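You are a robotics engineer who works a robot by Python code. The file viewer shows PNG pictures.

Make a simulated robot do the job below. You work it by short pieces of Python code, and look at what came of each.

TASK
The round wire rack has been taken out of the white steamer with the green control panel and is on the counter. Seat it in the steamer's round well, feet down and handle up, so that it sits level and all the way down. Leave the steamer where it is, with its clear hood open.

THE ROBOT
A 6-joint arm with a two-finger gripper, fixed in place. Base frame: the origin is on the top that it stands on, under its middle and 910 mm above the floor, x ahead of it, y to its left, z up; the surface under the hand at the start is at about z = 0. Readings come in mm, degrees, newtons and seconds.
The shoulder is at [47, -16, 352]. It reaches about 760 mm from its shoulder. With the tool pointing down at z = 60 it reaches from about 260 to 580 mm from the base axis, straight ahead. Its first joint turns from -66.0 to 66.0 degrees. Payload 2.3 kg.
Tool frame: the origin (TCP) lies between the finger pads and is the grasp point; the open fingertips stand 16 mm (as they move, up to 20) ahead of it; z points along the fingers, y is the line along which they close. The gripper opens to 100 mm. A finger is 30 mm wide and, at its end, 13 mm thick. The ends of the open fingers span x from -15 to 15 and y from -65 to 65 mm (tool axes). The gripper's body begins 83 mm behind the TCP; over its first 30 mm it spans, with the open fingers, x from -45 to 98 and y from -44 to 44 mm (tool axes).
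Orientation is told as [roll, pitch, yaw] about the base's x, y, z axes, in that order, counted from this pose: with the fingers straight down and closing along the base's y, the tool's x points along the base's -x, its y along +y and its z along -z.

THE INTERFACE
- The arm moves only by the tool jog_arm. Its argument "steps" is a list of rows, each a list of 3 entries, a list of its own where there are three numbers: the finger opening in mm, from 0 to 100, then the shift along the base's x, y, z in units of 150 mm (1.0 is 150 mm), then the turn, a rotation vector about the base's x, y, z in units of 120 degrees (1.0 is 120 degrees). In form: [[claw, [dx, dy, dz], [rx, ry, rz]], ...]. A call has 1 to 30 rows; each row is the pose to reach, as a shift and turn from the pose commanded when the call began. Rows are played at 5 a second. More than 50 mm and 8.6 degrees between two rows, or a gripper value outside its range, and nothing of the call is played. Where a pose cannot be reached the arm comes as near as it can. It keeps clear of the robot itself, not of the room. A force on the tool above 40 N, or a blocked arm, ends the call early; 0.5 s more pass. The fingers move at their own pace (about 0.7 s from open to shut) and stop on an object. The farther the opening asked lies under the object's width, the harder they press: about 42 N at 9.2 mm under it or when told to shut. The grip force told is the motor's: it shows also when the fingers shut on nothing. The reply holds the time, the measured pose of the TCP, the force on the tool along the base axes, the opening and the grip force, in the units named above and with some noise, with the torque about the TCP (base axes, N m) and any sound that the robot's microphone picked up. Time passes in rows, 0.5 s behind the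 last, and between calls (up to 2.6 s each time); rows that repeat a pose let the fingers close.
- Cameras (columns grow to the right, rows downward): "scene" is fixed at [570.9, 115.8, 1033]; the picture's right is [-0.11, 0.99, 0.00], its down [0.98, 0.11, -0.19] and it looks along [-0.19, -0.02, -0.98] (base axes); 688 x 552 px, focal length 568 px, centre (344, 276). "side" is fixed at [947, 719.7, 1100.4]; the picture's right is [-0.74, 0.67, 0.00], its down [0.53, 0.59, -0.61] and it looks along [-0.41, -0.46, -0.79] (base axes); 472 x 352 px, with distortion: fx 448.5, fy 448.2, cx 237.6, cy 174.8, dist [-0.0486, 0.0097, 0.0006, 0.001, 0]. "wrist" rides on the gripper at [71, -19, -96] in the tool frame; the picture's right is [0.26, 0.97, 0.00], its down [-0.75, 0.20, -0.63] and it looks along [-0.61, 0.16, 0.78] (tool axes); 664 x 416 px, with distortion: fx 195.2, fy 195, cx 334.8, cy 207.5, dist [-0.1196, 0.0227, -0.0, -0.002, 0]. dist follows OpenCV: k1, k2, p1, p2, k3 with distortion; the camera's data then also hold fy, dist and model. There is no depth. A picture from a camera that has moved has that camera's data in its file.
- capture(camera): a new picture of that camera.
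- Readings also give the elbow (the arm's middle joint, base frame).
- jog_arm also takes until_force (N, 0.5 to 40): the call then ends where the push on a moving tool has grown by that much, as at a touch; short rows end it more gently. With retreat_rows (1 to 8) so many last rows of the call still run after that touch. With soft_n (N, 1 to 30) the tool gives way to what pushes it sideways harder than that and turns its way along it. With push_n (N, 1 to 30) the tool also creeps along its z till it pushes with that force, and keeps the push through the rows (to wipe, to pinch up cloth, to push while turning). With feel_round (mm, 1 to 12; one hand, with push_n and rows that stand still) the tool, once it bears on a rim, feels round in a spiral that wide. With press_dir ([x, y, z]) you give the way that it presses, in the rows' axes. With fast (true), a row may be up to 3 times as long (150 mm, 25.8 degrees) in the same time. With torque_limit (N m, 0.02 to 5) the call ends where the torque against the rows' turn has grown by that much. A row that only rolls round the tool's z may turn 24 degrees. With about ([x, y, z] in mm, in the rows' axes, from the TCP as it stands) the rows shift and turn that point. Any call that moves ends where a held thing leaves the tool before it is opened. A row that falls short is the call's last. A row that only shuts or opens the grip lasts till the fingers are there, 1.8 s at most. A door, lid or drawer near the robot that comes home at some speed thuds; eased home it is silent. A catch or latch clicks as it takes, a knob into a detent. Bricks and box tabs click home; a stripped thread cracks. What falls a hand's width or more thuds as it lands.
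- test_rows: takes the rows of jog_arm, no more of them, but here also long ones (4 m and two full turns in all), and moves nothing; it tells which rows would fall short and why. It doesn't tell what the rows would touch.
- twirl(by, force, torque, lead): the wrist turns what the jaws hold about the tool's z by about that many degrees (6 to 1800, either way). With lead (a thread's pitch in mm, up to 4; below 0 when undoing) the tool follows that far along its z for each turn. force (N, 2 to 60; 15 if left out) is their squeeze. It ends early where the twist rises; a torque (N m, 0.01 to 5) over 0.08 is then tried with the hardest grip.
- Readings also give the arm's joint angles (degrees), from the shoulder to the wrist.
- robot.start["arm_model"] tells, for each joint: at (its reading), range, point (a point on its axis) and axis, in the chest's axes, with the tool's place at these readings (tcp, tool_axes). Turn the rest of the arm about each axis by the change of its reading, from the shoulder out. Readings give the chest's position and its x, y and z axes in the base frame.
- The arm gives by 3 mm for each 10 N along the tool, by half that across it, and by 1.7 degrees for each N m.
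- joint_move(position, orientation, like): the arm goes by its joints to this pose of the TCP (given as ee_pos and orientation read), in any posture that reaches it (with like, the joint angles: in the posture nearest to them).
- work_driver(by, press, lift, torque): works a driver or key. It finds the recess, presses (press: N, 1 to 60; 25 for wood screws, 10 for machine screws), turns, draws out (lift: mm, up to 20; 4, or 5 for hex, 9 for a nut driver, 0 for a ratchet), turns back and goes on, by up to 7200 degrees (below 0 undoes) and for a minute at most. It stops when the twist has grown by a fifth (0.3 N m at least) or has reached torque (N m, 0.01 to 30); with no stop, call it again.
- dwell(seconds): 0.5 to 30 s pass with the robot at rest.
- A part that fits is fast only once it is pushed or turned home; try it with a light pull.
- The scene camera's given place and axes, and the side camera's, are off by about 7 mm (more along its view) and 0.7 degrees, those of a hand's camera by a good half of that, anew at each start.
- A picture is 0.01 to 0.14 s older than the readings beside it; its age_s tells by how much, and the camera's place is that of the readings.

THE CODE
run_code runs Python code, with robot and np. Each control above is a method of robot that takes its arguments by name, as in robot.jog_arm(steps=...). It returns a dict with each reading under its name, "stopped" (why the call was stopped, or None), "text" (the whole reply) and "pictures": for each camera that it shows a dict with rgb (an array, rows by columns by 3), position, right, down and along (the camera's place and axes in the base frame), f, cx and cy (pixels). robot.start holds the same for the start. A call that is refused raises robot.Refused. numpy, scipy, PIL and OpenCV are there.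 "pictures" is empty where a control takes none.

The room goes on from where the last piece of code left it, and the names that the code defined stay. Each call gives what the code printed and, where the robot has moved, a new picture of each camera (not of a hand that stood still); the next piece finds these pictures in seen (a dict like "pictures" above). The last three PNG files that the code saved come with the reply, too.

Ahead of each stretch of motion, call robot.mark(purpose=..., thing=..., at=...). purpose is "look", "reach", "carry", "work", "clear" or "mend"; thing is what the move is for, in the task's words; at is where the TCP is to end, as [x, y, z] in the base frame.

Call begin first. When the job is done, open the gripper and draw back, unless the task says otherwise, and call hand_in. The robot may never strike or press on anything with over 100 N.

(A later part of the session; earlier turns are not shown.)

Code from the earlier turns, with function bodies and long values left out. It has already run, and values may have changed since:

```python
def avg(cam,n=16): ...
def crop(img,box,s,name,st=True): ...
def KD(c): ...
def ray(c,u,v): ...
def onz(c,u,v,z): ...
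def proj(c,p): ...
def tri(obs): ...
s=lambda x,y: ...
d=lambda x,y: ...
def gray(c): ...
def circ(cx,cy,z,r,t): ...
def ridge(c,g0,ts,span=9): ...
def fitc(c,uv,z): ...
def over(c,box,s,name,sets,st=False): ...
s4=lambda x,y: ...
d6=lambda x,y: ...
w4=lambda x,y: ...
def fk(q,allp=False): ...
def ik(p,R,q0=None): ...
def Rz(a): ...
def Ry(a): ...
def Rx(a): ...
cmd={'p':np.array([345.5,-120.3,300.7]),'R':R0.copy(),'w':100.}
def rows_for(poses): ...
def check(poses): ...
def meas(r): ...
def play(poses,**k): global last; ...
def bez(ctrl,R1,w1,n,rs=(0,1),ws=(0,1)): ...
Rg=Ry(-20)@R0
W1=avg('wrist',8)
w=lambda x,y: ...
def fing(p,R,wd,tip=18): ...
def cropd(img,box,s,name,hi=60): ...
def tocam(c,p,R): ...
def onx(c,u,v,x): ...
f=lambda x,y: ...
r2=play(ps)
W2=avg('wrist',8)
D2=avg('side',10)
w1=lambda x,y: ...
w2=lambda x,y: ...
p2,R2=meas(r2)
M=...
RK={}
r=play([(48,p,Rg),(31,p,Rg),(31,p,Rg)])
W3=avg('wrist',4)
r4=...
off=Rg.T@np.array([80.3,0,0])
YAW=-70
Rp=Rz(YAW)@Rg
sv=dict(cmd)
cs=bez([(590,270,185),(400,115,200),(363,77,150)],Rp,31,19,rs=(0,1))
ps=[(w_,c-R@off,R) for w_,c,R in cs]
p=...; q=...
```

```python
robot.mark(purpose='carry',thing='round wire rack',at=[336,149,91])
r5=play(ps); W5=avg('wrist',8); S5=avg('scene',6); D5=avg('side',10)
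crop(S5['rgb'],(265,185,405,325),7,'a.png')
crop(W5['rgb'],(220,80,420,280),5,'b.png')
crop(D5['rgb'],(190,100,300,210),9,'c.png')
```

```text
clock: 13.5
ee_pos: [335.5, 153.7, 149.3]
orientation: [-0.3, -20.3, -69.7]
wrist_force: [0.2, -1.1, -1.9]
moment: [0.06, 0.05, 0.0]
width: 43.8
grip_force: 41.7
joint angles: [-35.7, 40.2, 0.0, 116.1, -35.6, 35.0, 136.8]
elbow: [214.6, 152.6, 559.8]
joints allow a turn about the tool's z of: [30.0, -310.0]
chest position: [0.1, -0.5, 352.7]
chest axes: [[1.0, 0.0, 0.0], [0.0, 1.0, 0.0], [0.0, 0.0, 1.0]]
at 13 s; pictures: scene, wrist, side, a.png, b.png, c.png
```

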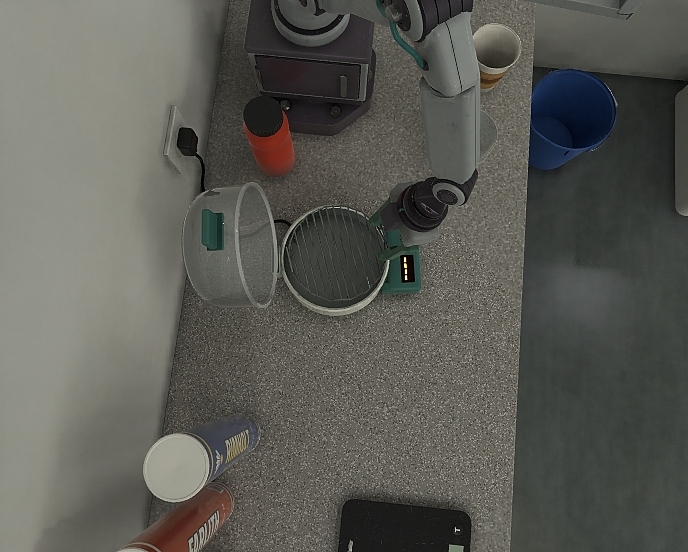

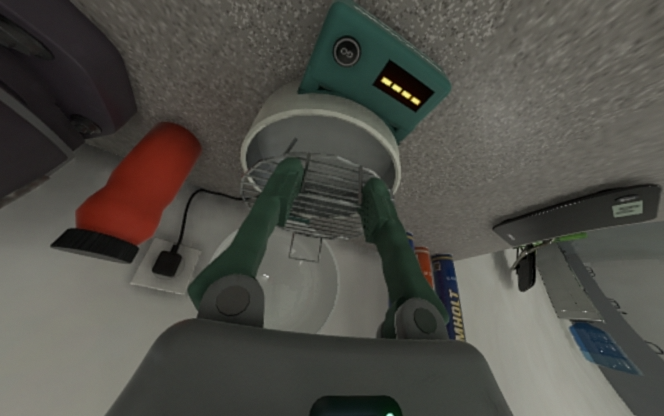

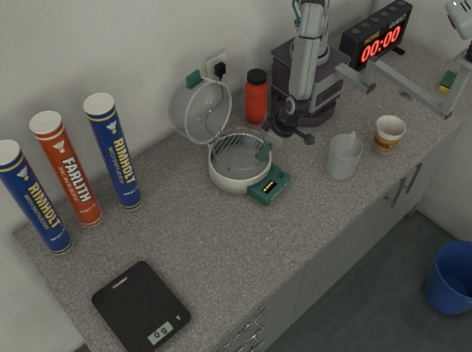

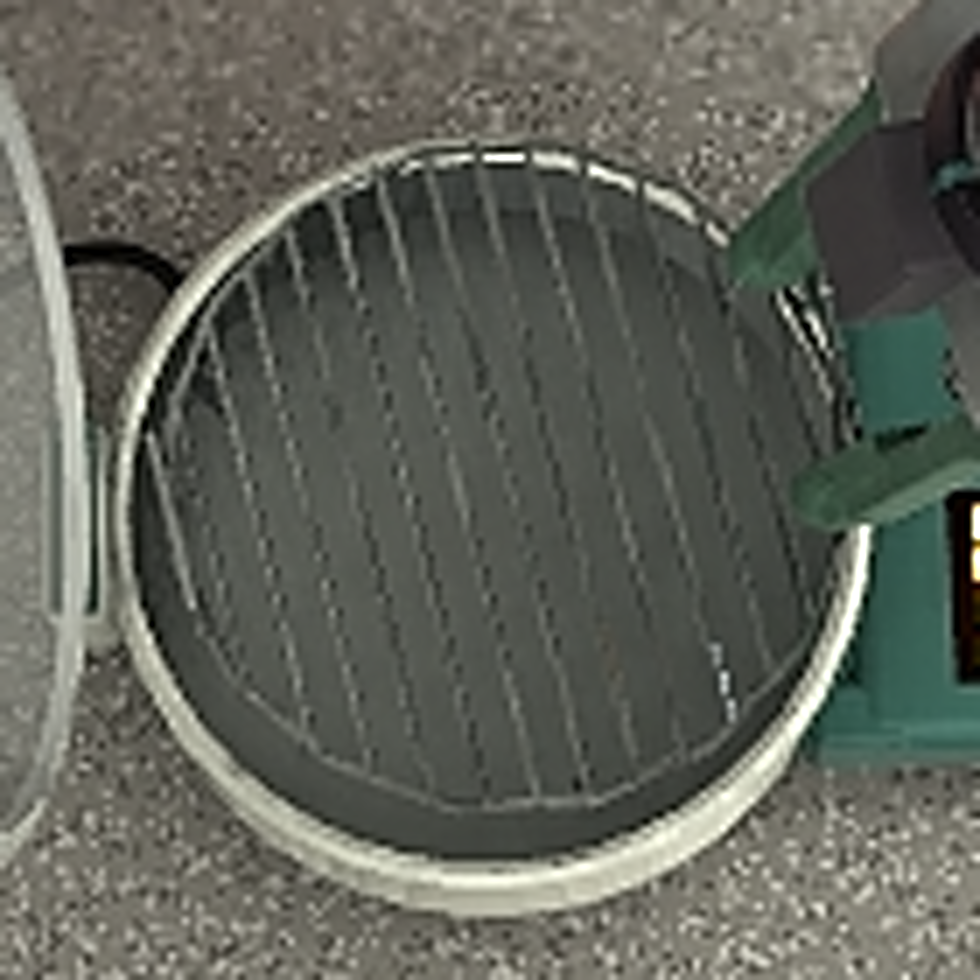

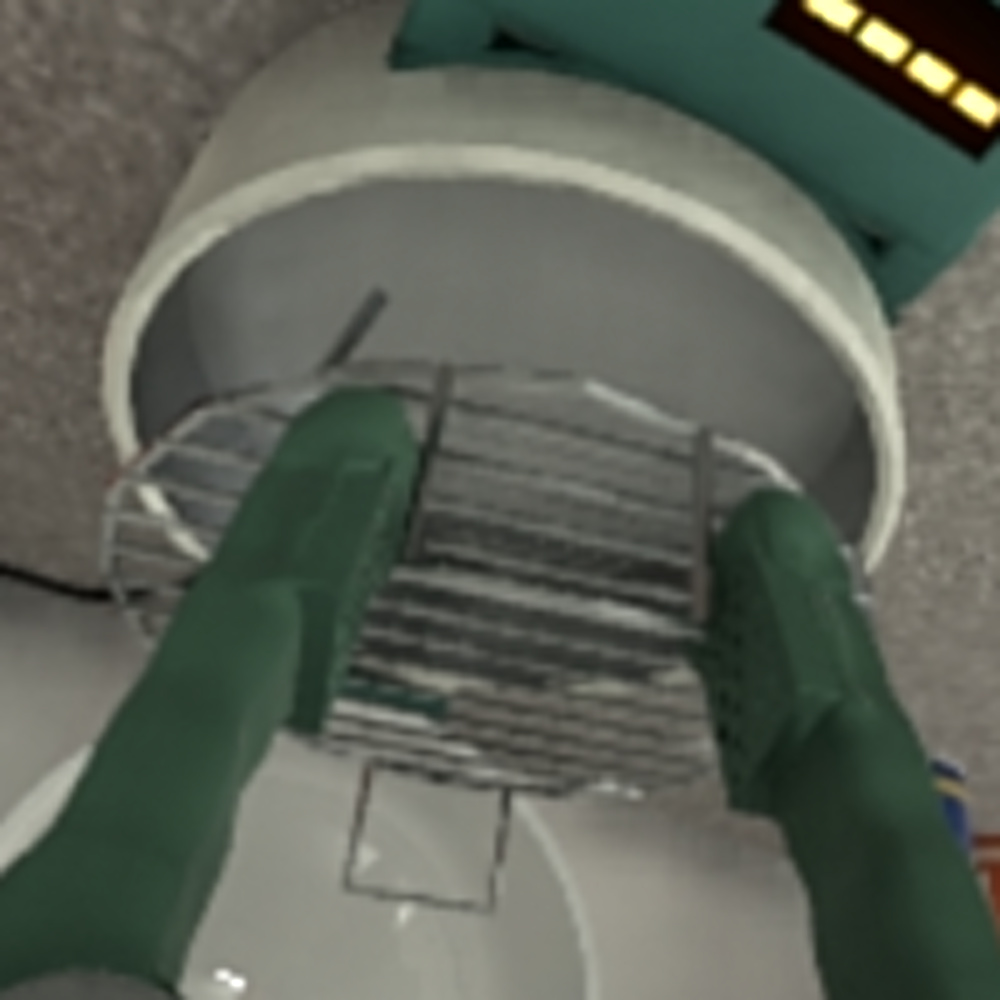

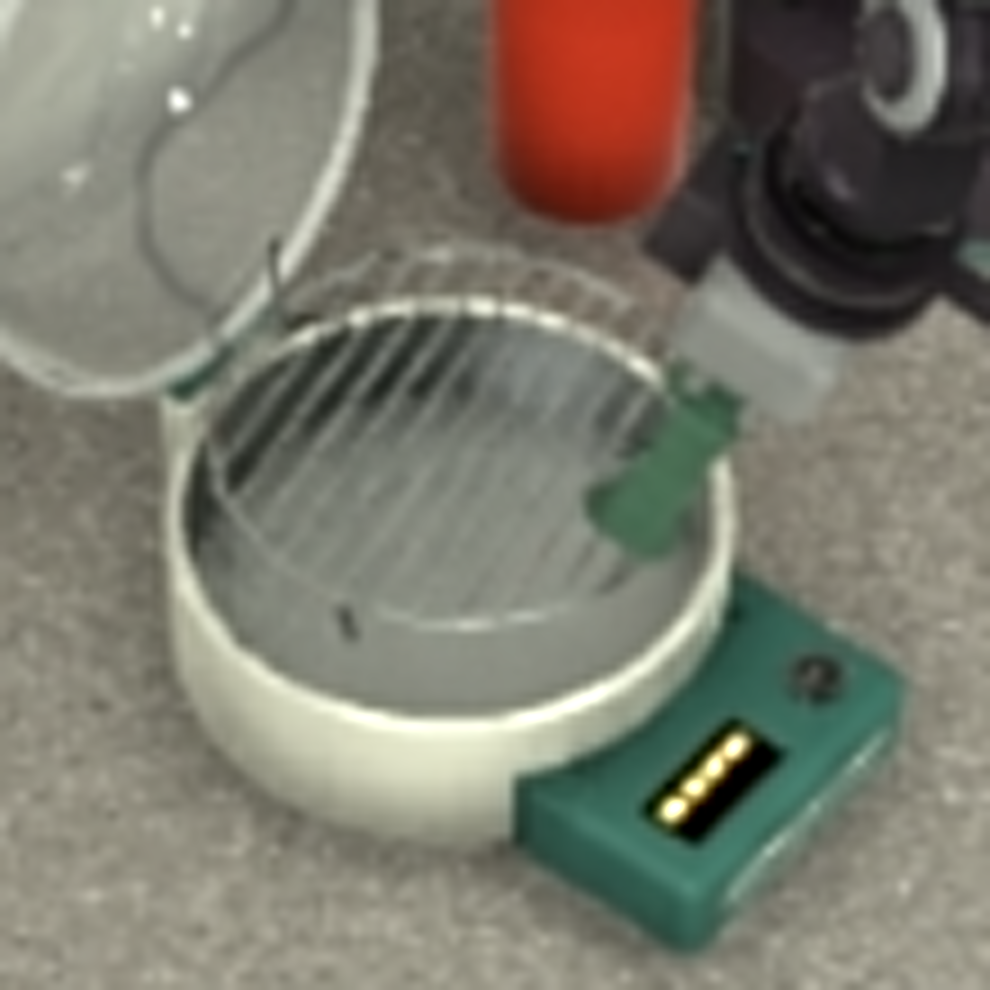

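```python
s7=lambda x,y:(265+(x+.5)/7-.5,185+(y+.5)/7-.5); d9=lambda x,y:(190+(x+.5)/9-.5,100+(y+.5)/9-.5); w5=lambda x,y:(220+(x+.5)/5-.5,80+(y+.5)/5-.5)
uS=[s7(*p) for p in [(178,400),(208,325),(250,265),(480,147),(590,160),(690,203),(815,618),(735,722),(650,775),(570,802),(460,805),(370,778),(300,738),(235,682)]]
uD=[d9(*p) for p in [(210,450),(222,500),(262,555),(340,603),(460,626),(560,606),(610,580),(610,297),(540,263),(440,252),(350,272)]]
for z in (100,105,110,115): print(z,fitc(S5,uS,z),fitc(D5,uD,z))
uW=[w5(*p) for p in [(133,380),(152,315),(210,248),(310,197),(450,178),(580,190),(700,232),(790,300),(850,378),(876,470),(866,545),(140,445),(165,497),(205,545)]]
uWo=[w5(*p) for p in [(103,380),(125,305),(190,228),(300,168),(450,145),(590,160),(715,207),(812,285),(875,368),(904,470),(885,555),(118,452),(150,518),(195,560)]]
for z in (60,63,66,69): print(z,fitc(W5,uW,z),fitc(W5,uWo,z))
p5,R5=meas(r5); print('rack centre',p5+R5@off)
WT5=tocam(W5,p5,R5); print(WT5['position'])
uR=[w5(*p) for p in [(110,570),(113,500),(150,455),(210,405),(330,378),(440,375),(580,385),(700,432),(770,465),(858,590),(640,793),(510,785),(370,760)]]
for z in (104,107,110): print(z,fitc(W5,uR,z))
print(w5(349,885),w2(277,902))
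```

```text
100 (array([353.6,  80.4,  81.4]), np.float64(0.2939409271575002)) (array([354.8,  71.6,  81. ]), np.float64(0.5491200988091975))
105 (array([354.8,  80.6,  81. ]), np.float64(0.2926160427192457)) (array([357.8,  74.8,  80.6]), np.float64(0.5464083525998262))
110 (array([356. ,  80.8,  80.6]), np.float64(0.2912901154310674)) (array([360.7,  78.1,  80.2]), np.float64(0.5436952638978312))
115 (array([357.1,  81. ,  80.1]), np.float64(0.28996315762869074)) (array([363.7,  81.3,  79.8]), np.float64(0.5409808858319423))
60 (array([364.1,  64.8,  91.1]), np.float64(0.3314228769614047)) (array([364.5,  63.5,  98. ]), np.float64(0.5309626482104903))
63 (array([362.5,  68.3,  89.4]), np.float64(0.3258279108734783)) (array([362.9,  67. ,  96.1]), np.float64(0.5189071324676107))
66 (array([360.9,  71.7,  87.6]), np.float64(0.32019604675818414)) (array([361.3,  70.4,  94.2]), np.float64(0.5069225511519306))
69 (array([359.4,  75.1,  85.8]), np.float64(0.31452694123647973)) (array([359.8,  73.9,  92.3]), np.float64(0.4950077107410493))
rack centre [363.2  78.3 149.7]
[ 71.2 -19.  -94.9]
104 (array([363. ,  71.1,  81.2]), np.float64(0.9779342366832964))
107 (array([360.9,  75.8,  79. ]), np.float64(0.9461066076762279))
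110 (array([358.7,  80.4,  76.8]), np.float64(0.9143784314023833))
(289.4, 256.6) (289.14285714285717, 258.42857142857144)
at 13 s; pictures: none, as the robot has not moved
```

```python
p=cmd['p'].copy(); tgt=p+[-0.8,-5,0]
robot.mark(purpose='carry',thing='round wire rack',at=[float(tgt[0]),float(tgt[1])+1,90])
zs=[146,141,136,131,126,121,116,111,106,102,98.5,96,94.5,93,91.7,90.4,89.1,87.8,86.5,85.2,84]
ps=[]
for i,z in enumerate(zs):
    a=min(1,(i+1)/4); q=p+(tgt-p)*a; q[2]=z; ps.append((31,q,Rp))
r6=play(ps,until_force=3)
W6=avg('wrist',8); S6=avg('scene',6); D6=avg('side',10)
crop(S6['rgb'],(265,185,405,325),7,'a.png')
crop(W6['rgb'],(220,80,420,280),5,'b.png')
crop(D6['rgb'],(190,100,300,210),9,'c.png')
```

```text
clock: 16.8
ee_pos: [335.4, 149.2, 95.6]
orientation: [-0.2, -20.4, -69.7]
wrist_force: [0.5, 0.0, 0.0]
moment: [0.06, -0.05, 0.03]
width: 43.8
grip_force: 41.6
joint angles: [-35.2, 49.7, 0.0, 115.7, -45.8, 27.9, 148.1]
elbow: [240.5, 169.0, 523.2]
joints allow a turn about the tool's z of: [20.0, -320.0]
chest position: [0.1, -0.5, 352.7]
chest axes: [[1.0, 0.0, 0.0], [0.0, 1.0, 0.0], [0.0, 0.0, 1.0]]
stopped in row 14: the force on the tool changed by as much as was asked; the commanded pose now lies on the row's line, as far along as the tool got
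at 17 s; pictures: scene, wrist, side, a.png, b.png, c.png
```

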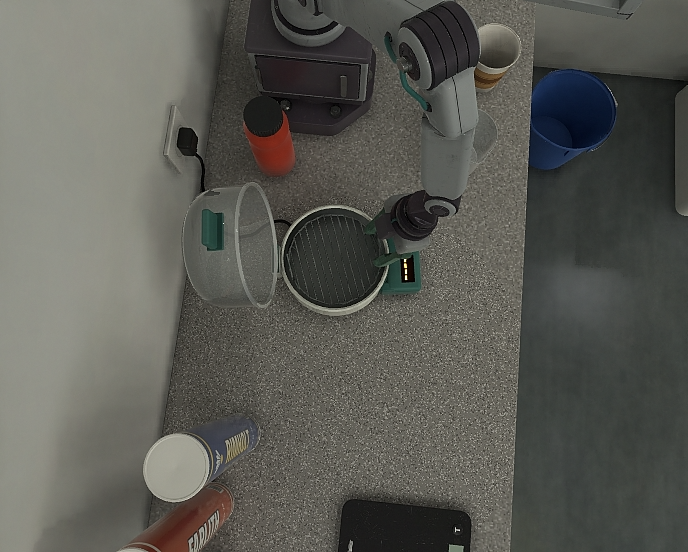

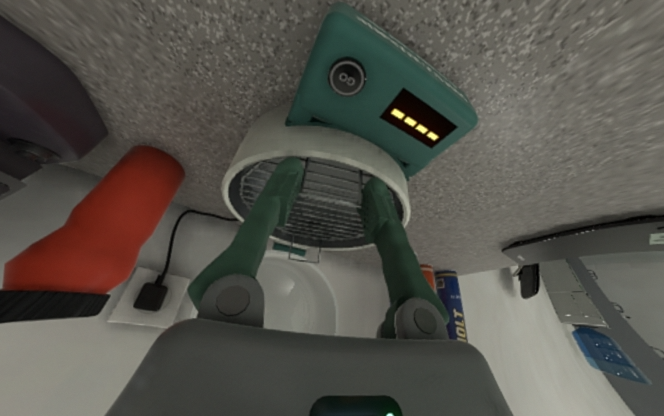

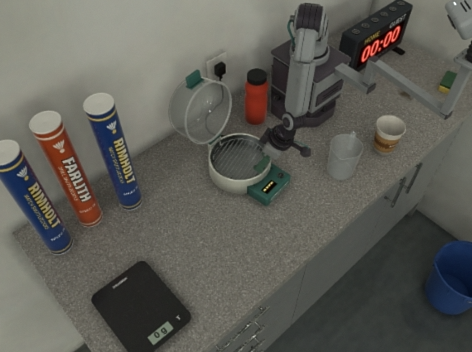

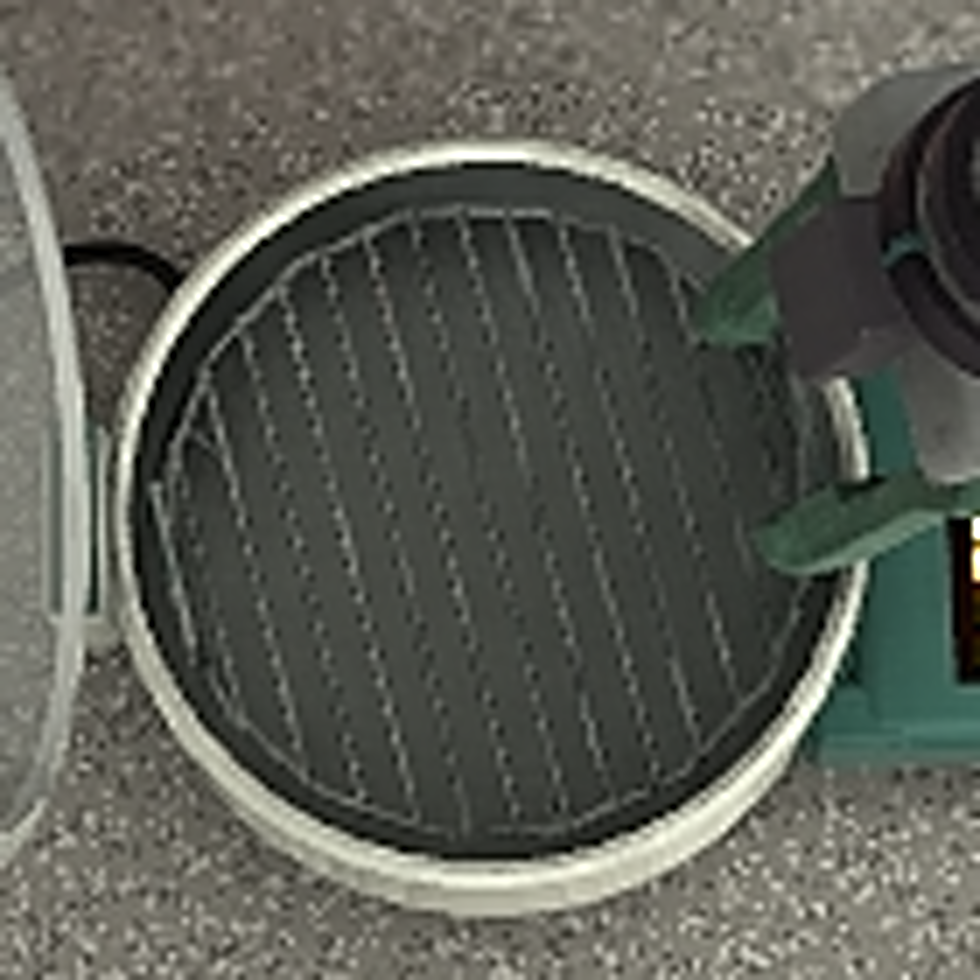

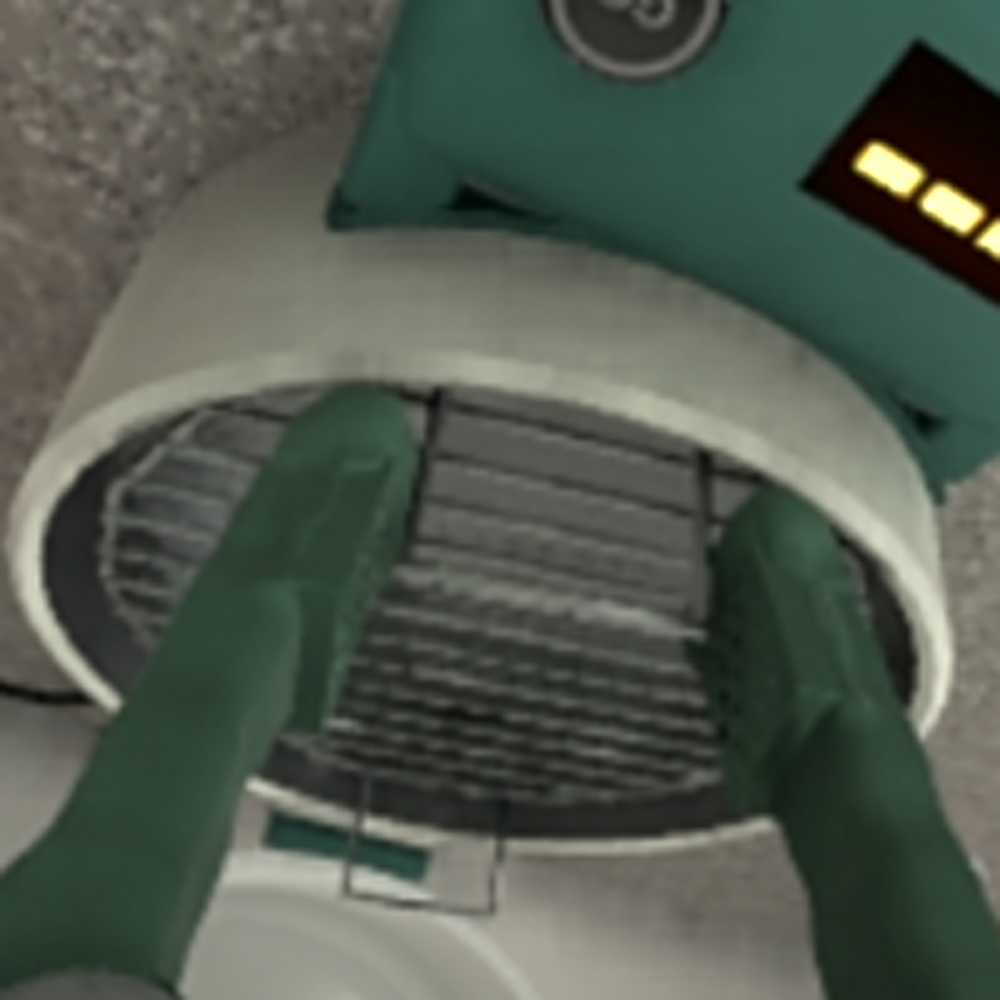

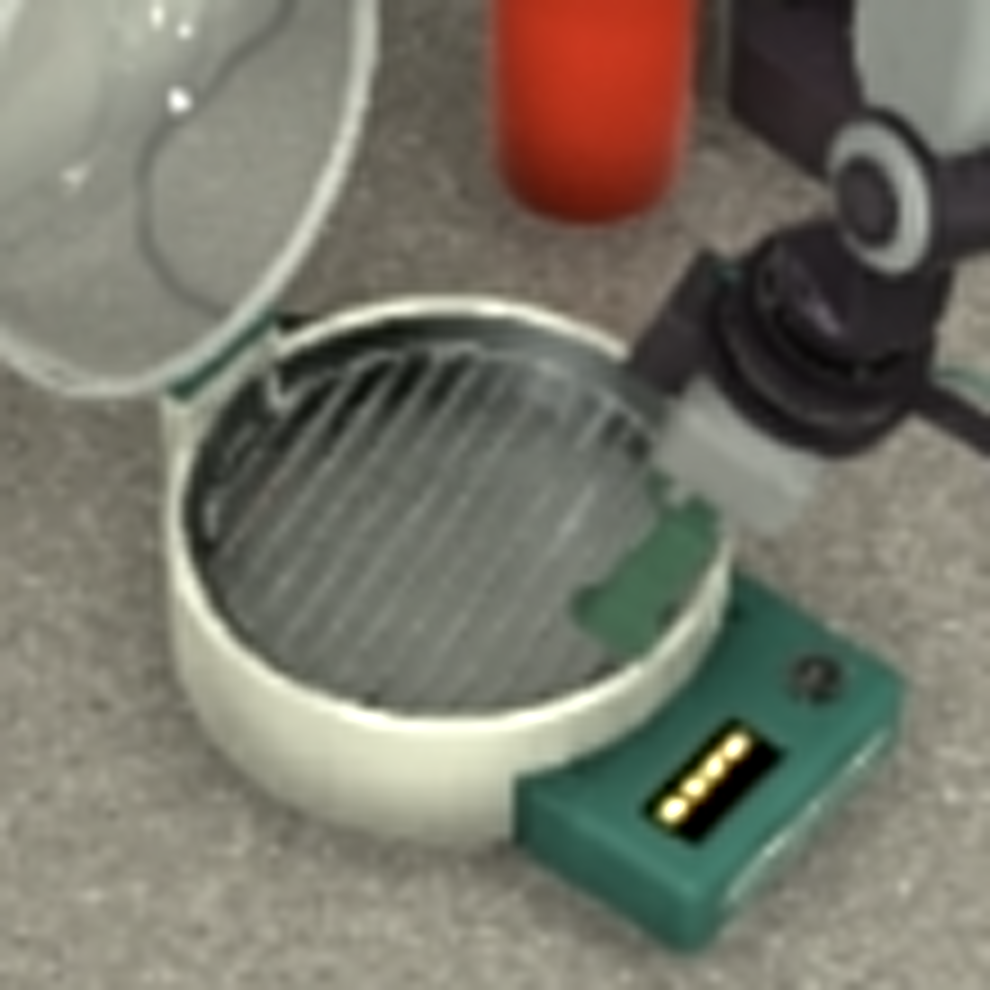

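```python
p=cmd['p'].copy(); R=cmd['R'].copy()
end=p+[-12,50,125]
robot.mark(purpose='clear',thing='round wire rack',at=[float(x) for x in end])
cmd['w']=62
ps=[(52,p,R),(62,p,R)]+bez([p+[0,0,60],end],R,80,9,ws=(.3,.8))
r7=play(ps)
W7=avg('wrist',8); S7=avg('scene',8); D7=avg('side',16)
crop(S7['rgb'],(265,185,405,325),7,'a.png')
crop(W7['rgb'],(230,50,410,230),6,'b.png')
crop(D7['rgb'],(190,100,300,210),9,'c.png')
```

```text
clock: 19.8
ee_pos: [322.6, 199.2, 221.7]
orientation: [0.1, -20.1, -70.2]
wrist_force: [-0.2, -0.3, 0.2]
moment: [0.05, -0.04, -0.03]
width: 78.7
grip_force: 0.1
joint angles: [-42.0, 31.0, 0.0, 109.6, -24.7, 49.9, 130.0]
elbow: [167.1, 151.3, 592.8]
joints allow a turn about the tool's z of: [40.0, -300.0]
chest position: [0.1, -0.5, 352.7]
chest axes: [[1.0, 0.0, 0.0], [0.0, 1.0, 0.0], [0.0, 0.0, 1.0]]
at 20 s; pictures: scene, wrist, side, a.png, b.png, c.png
```

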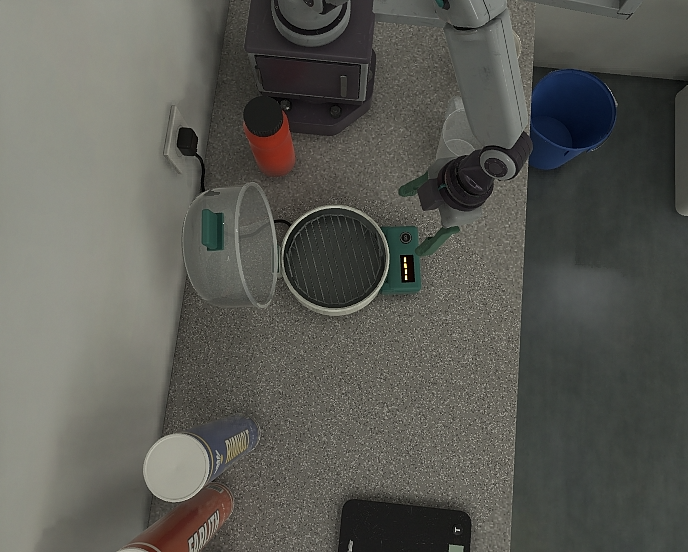

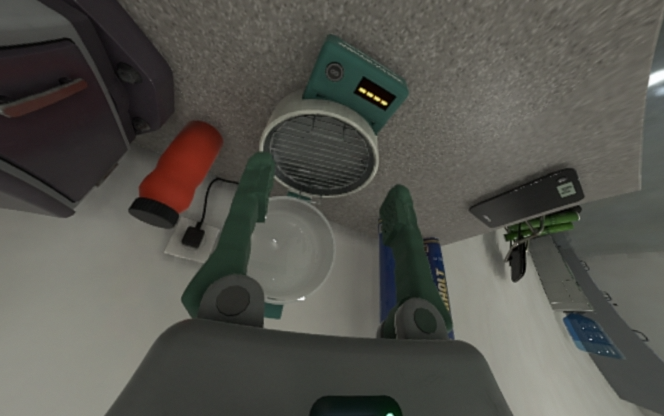

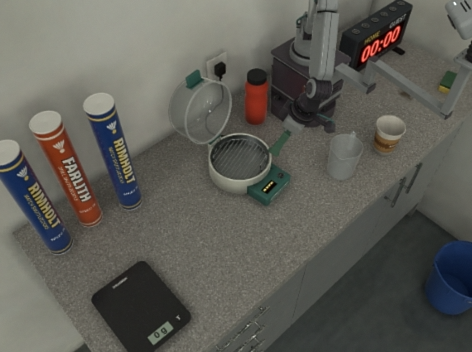

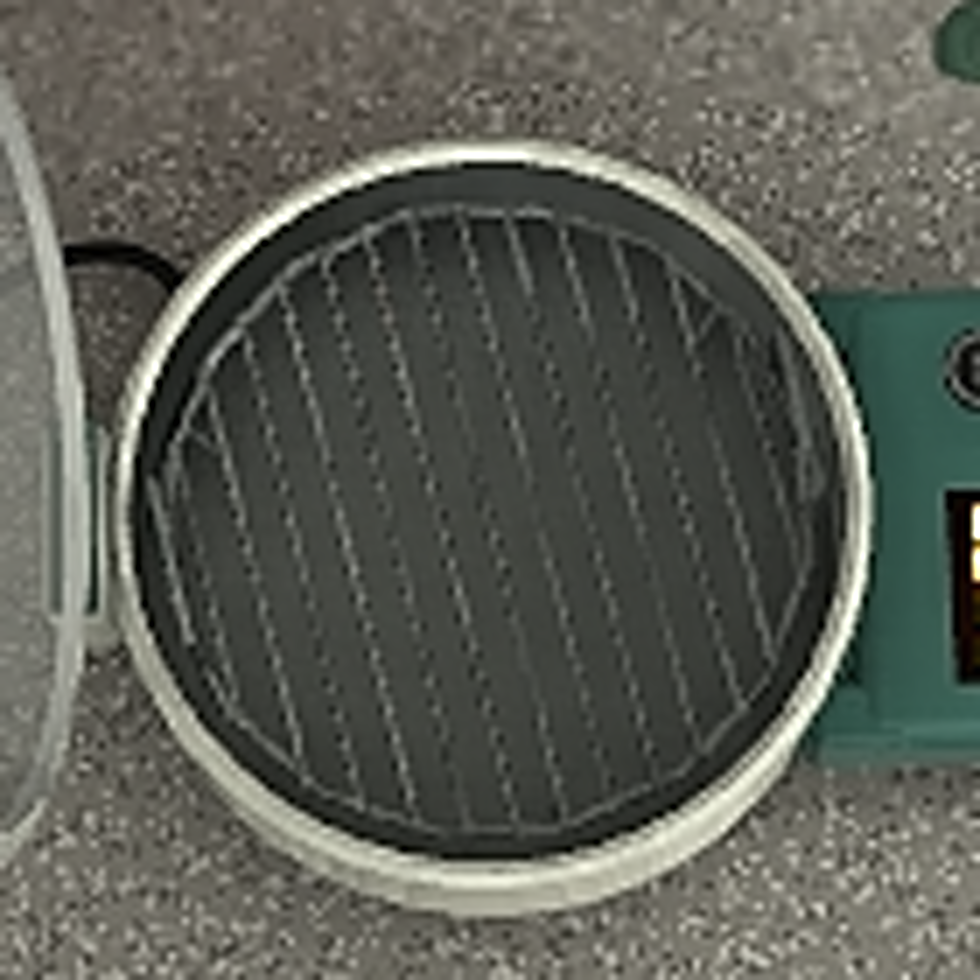

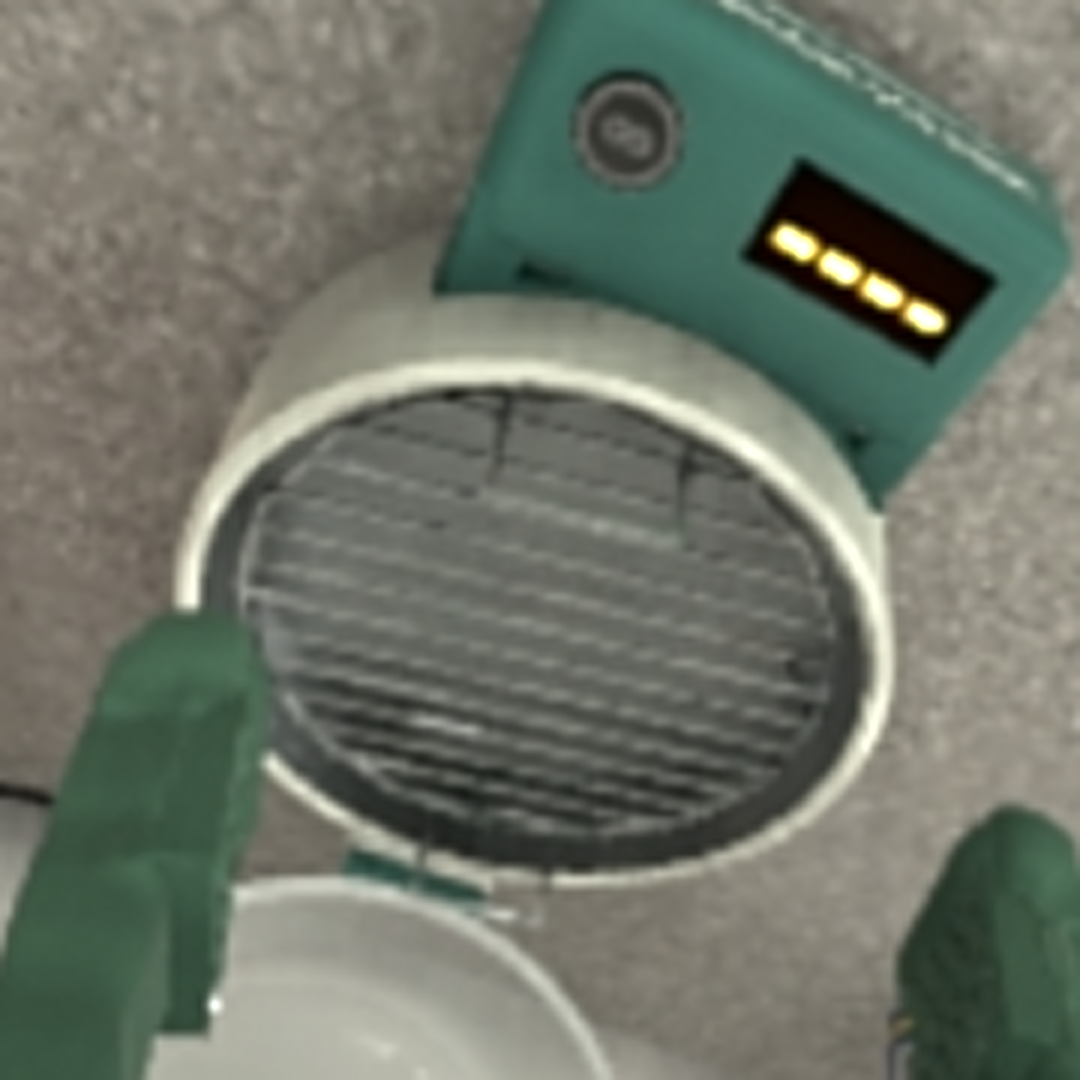

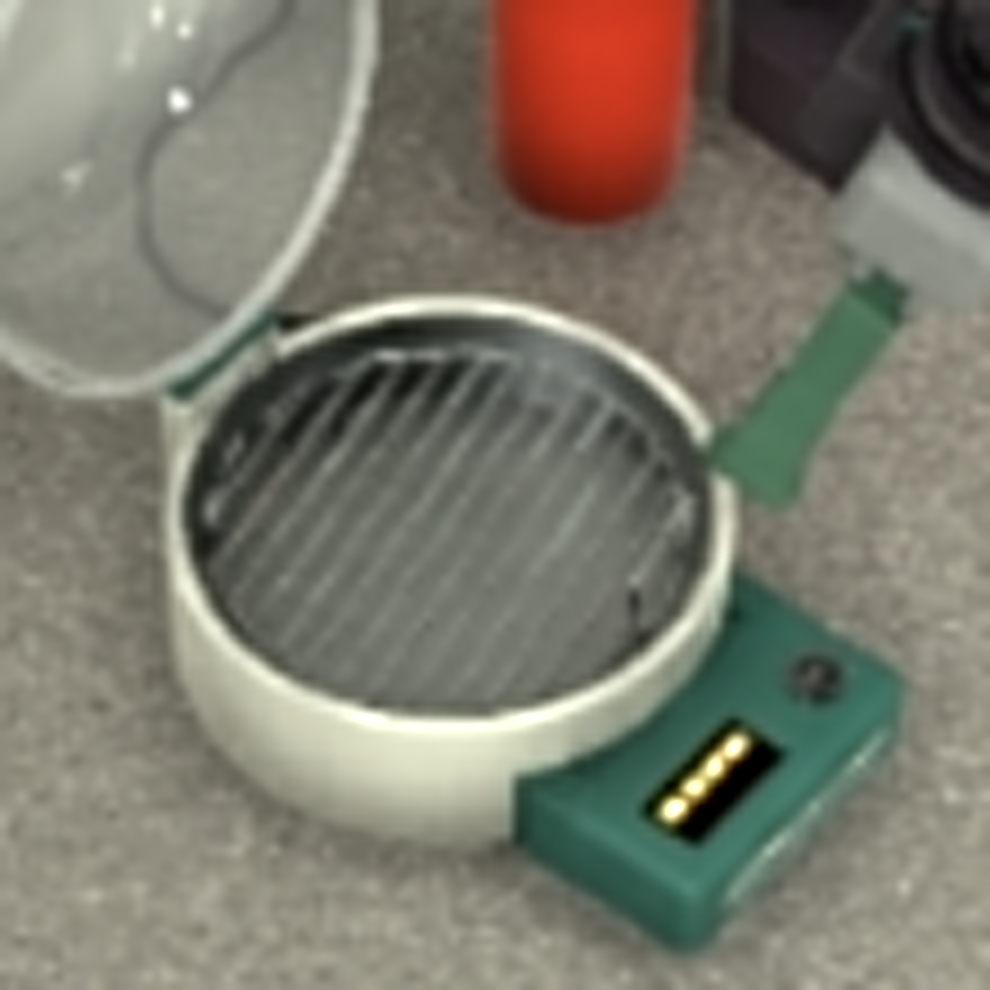

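Request:
hand_in()

```text
Handed in.
```

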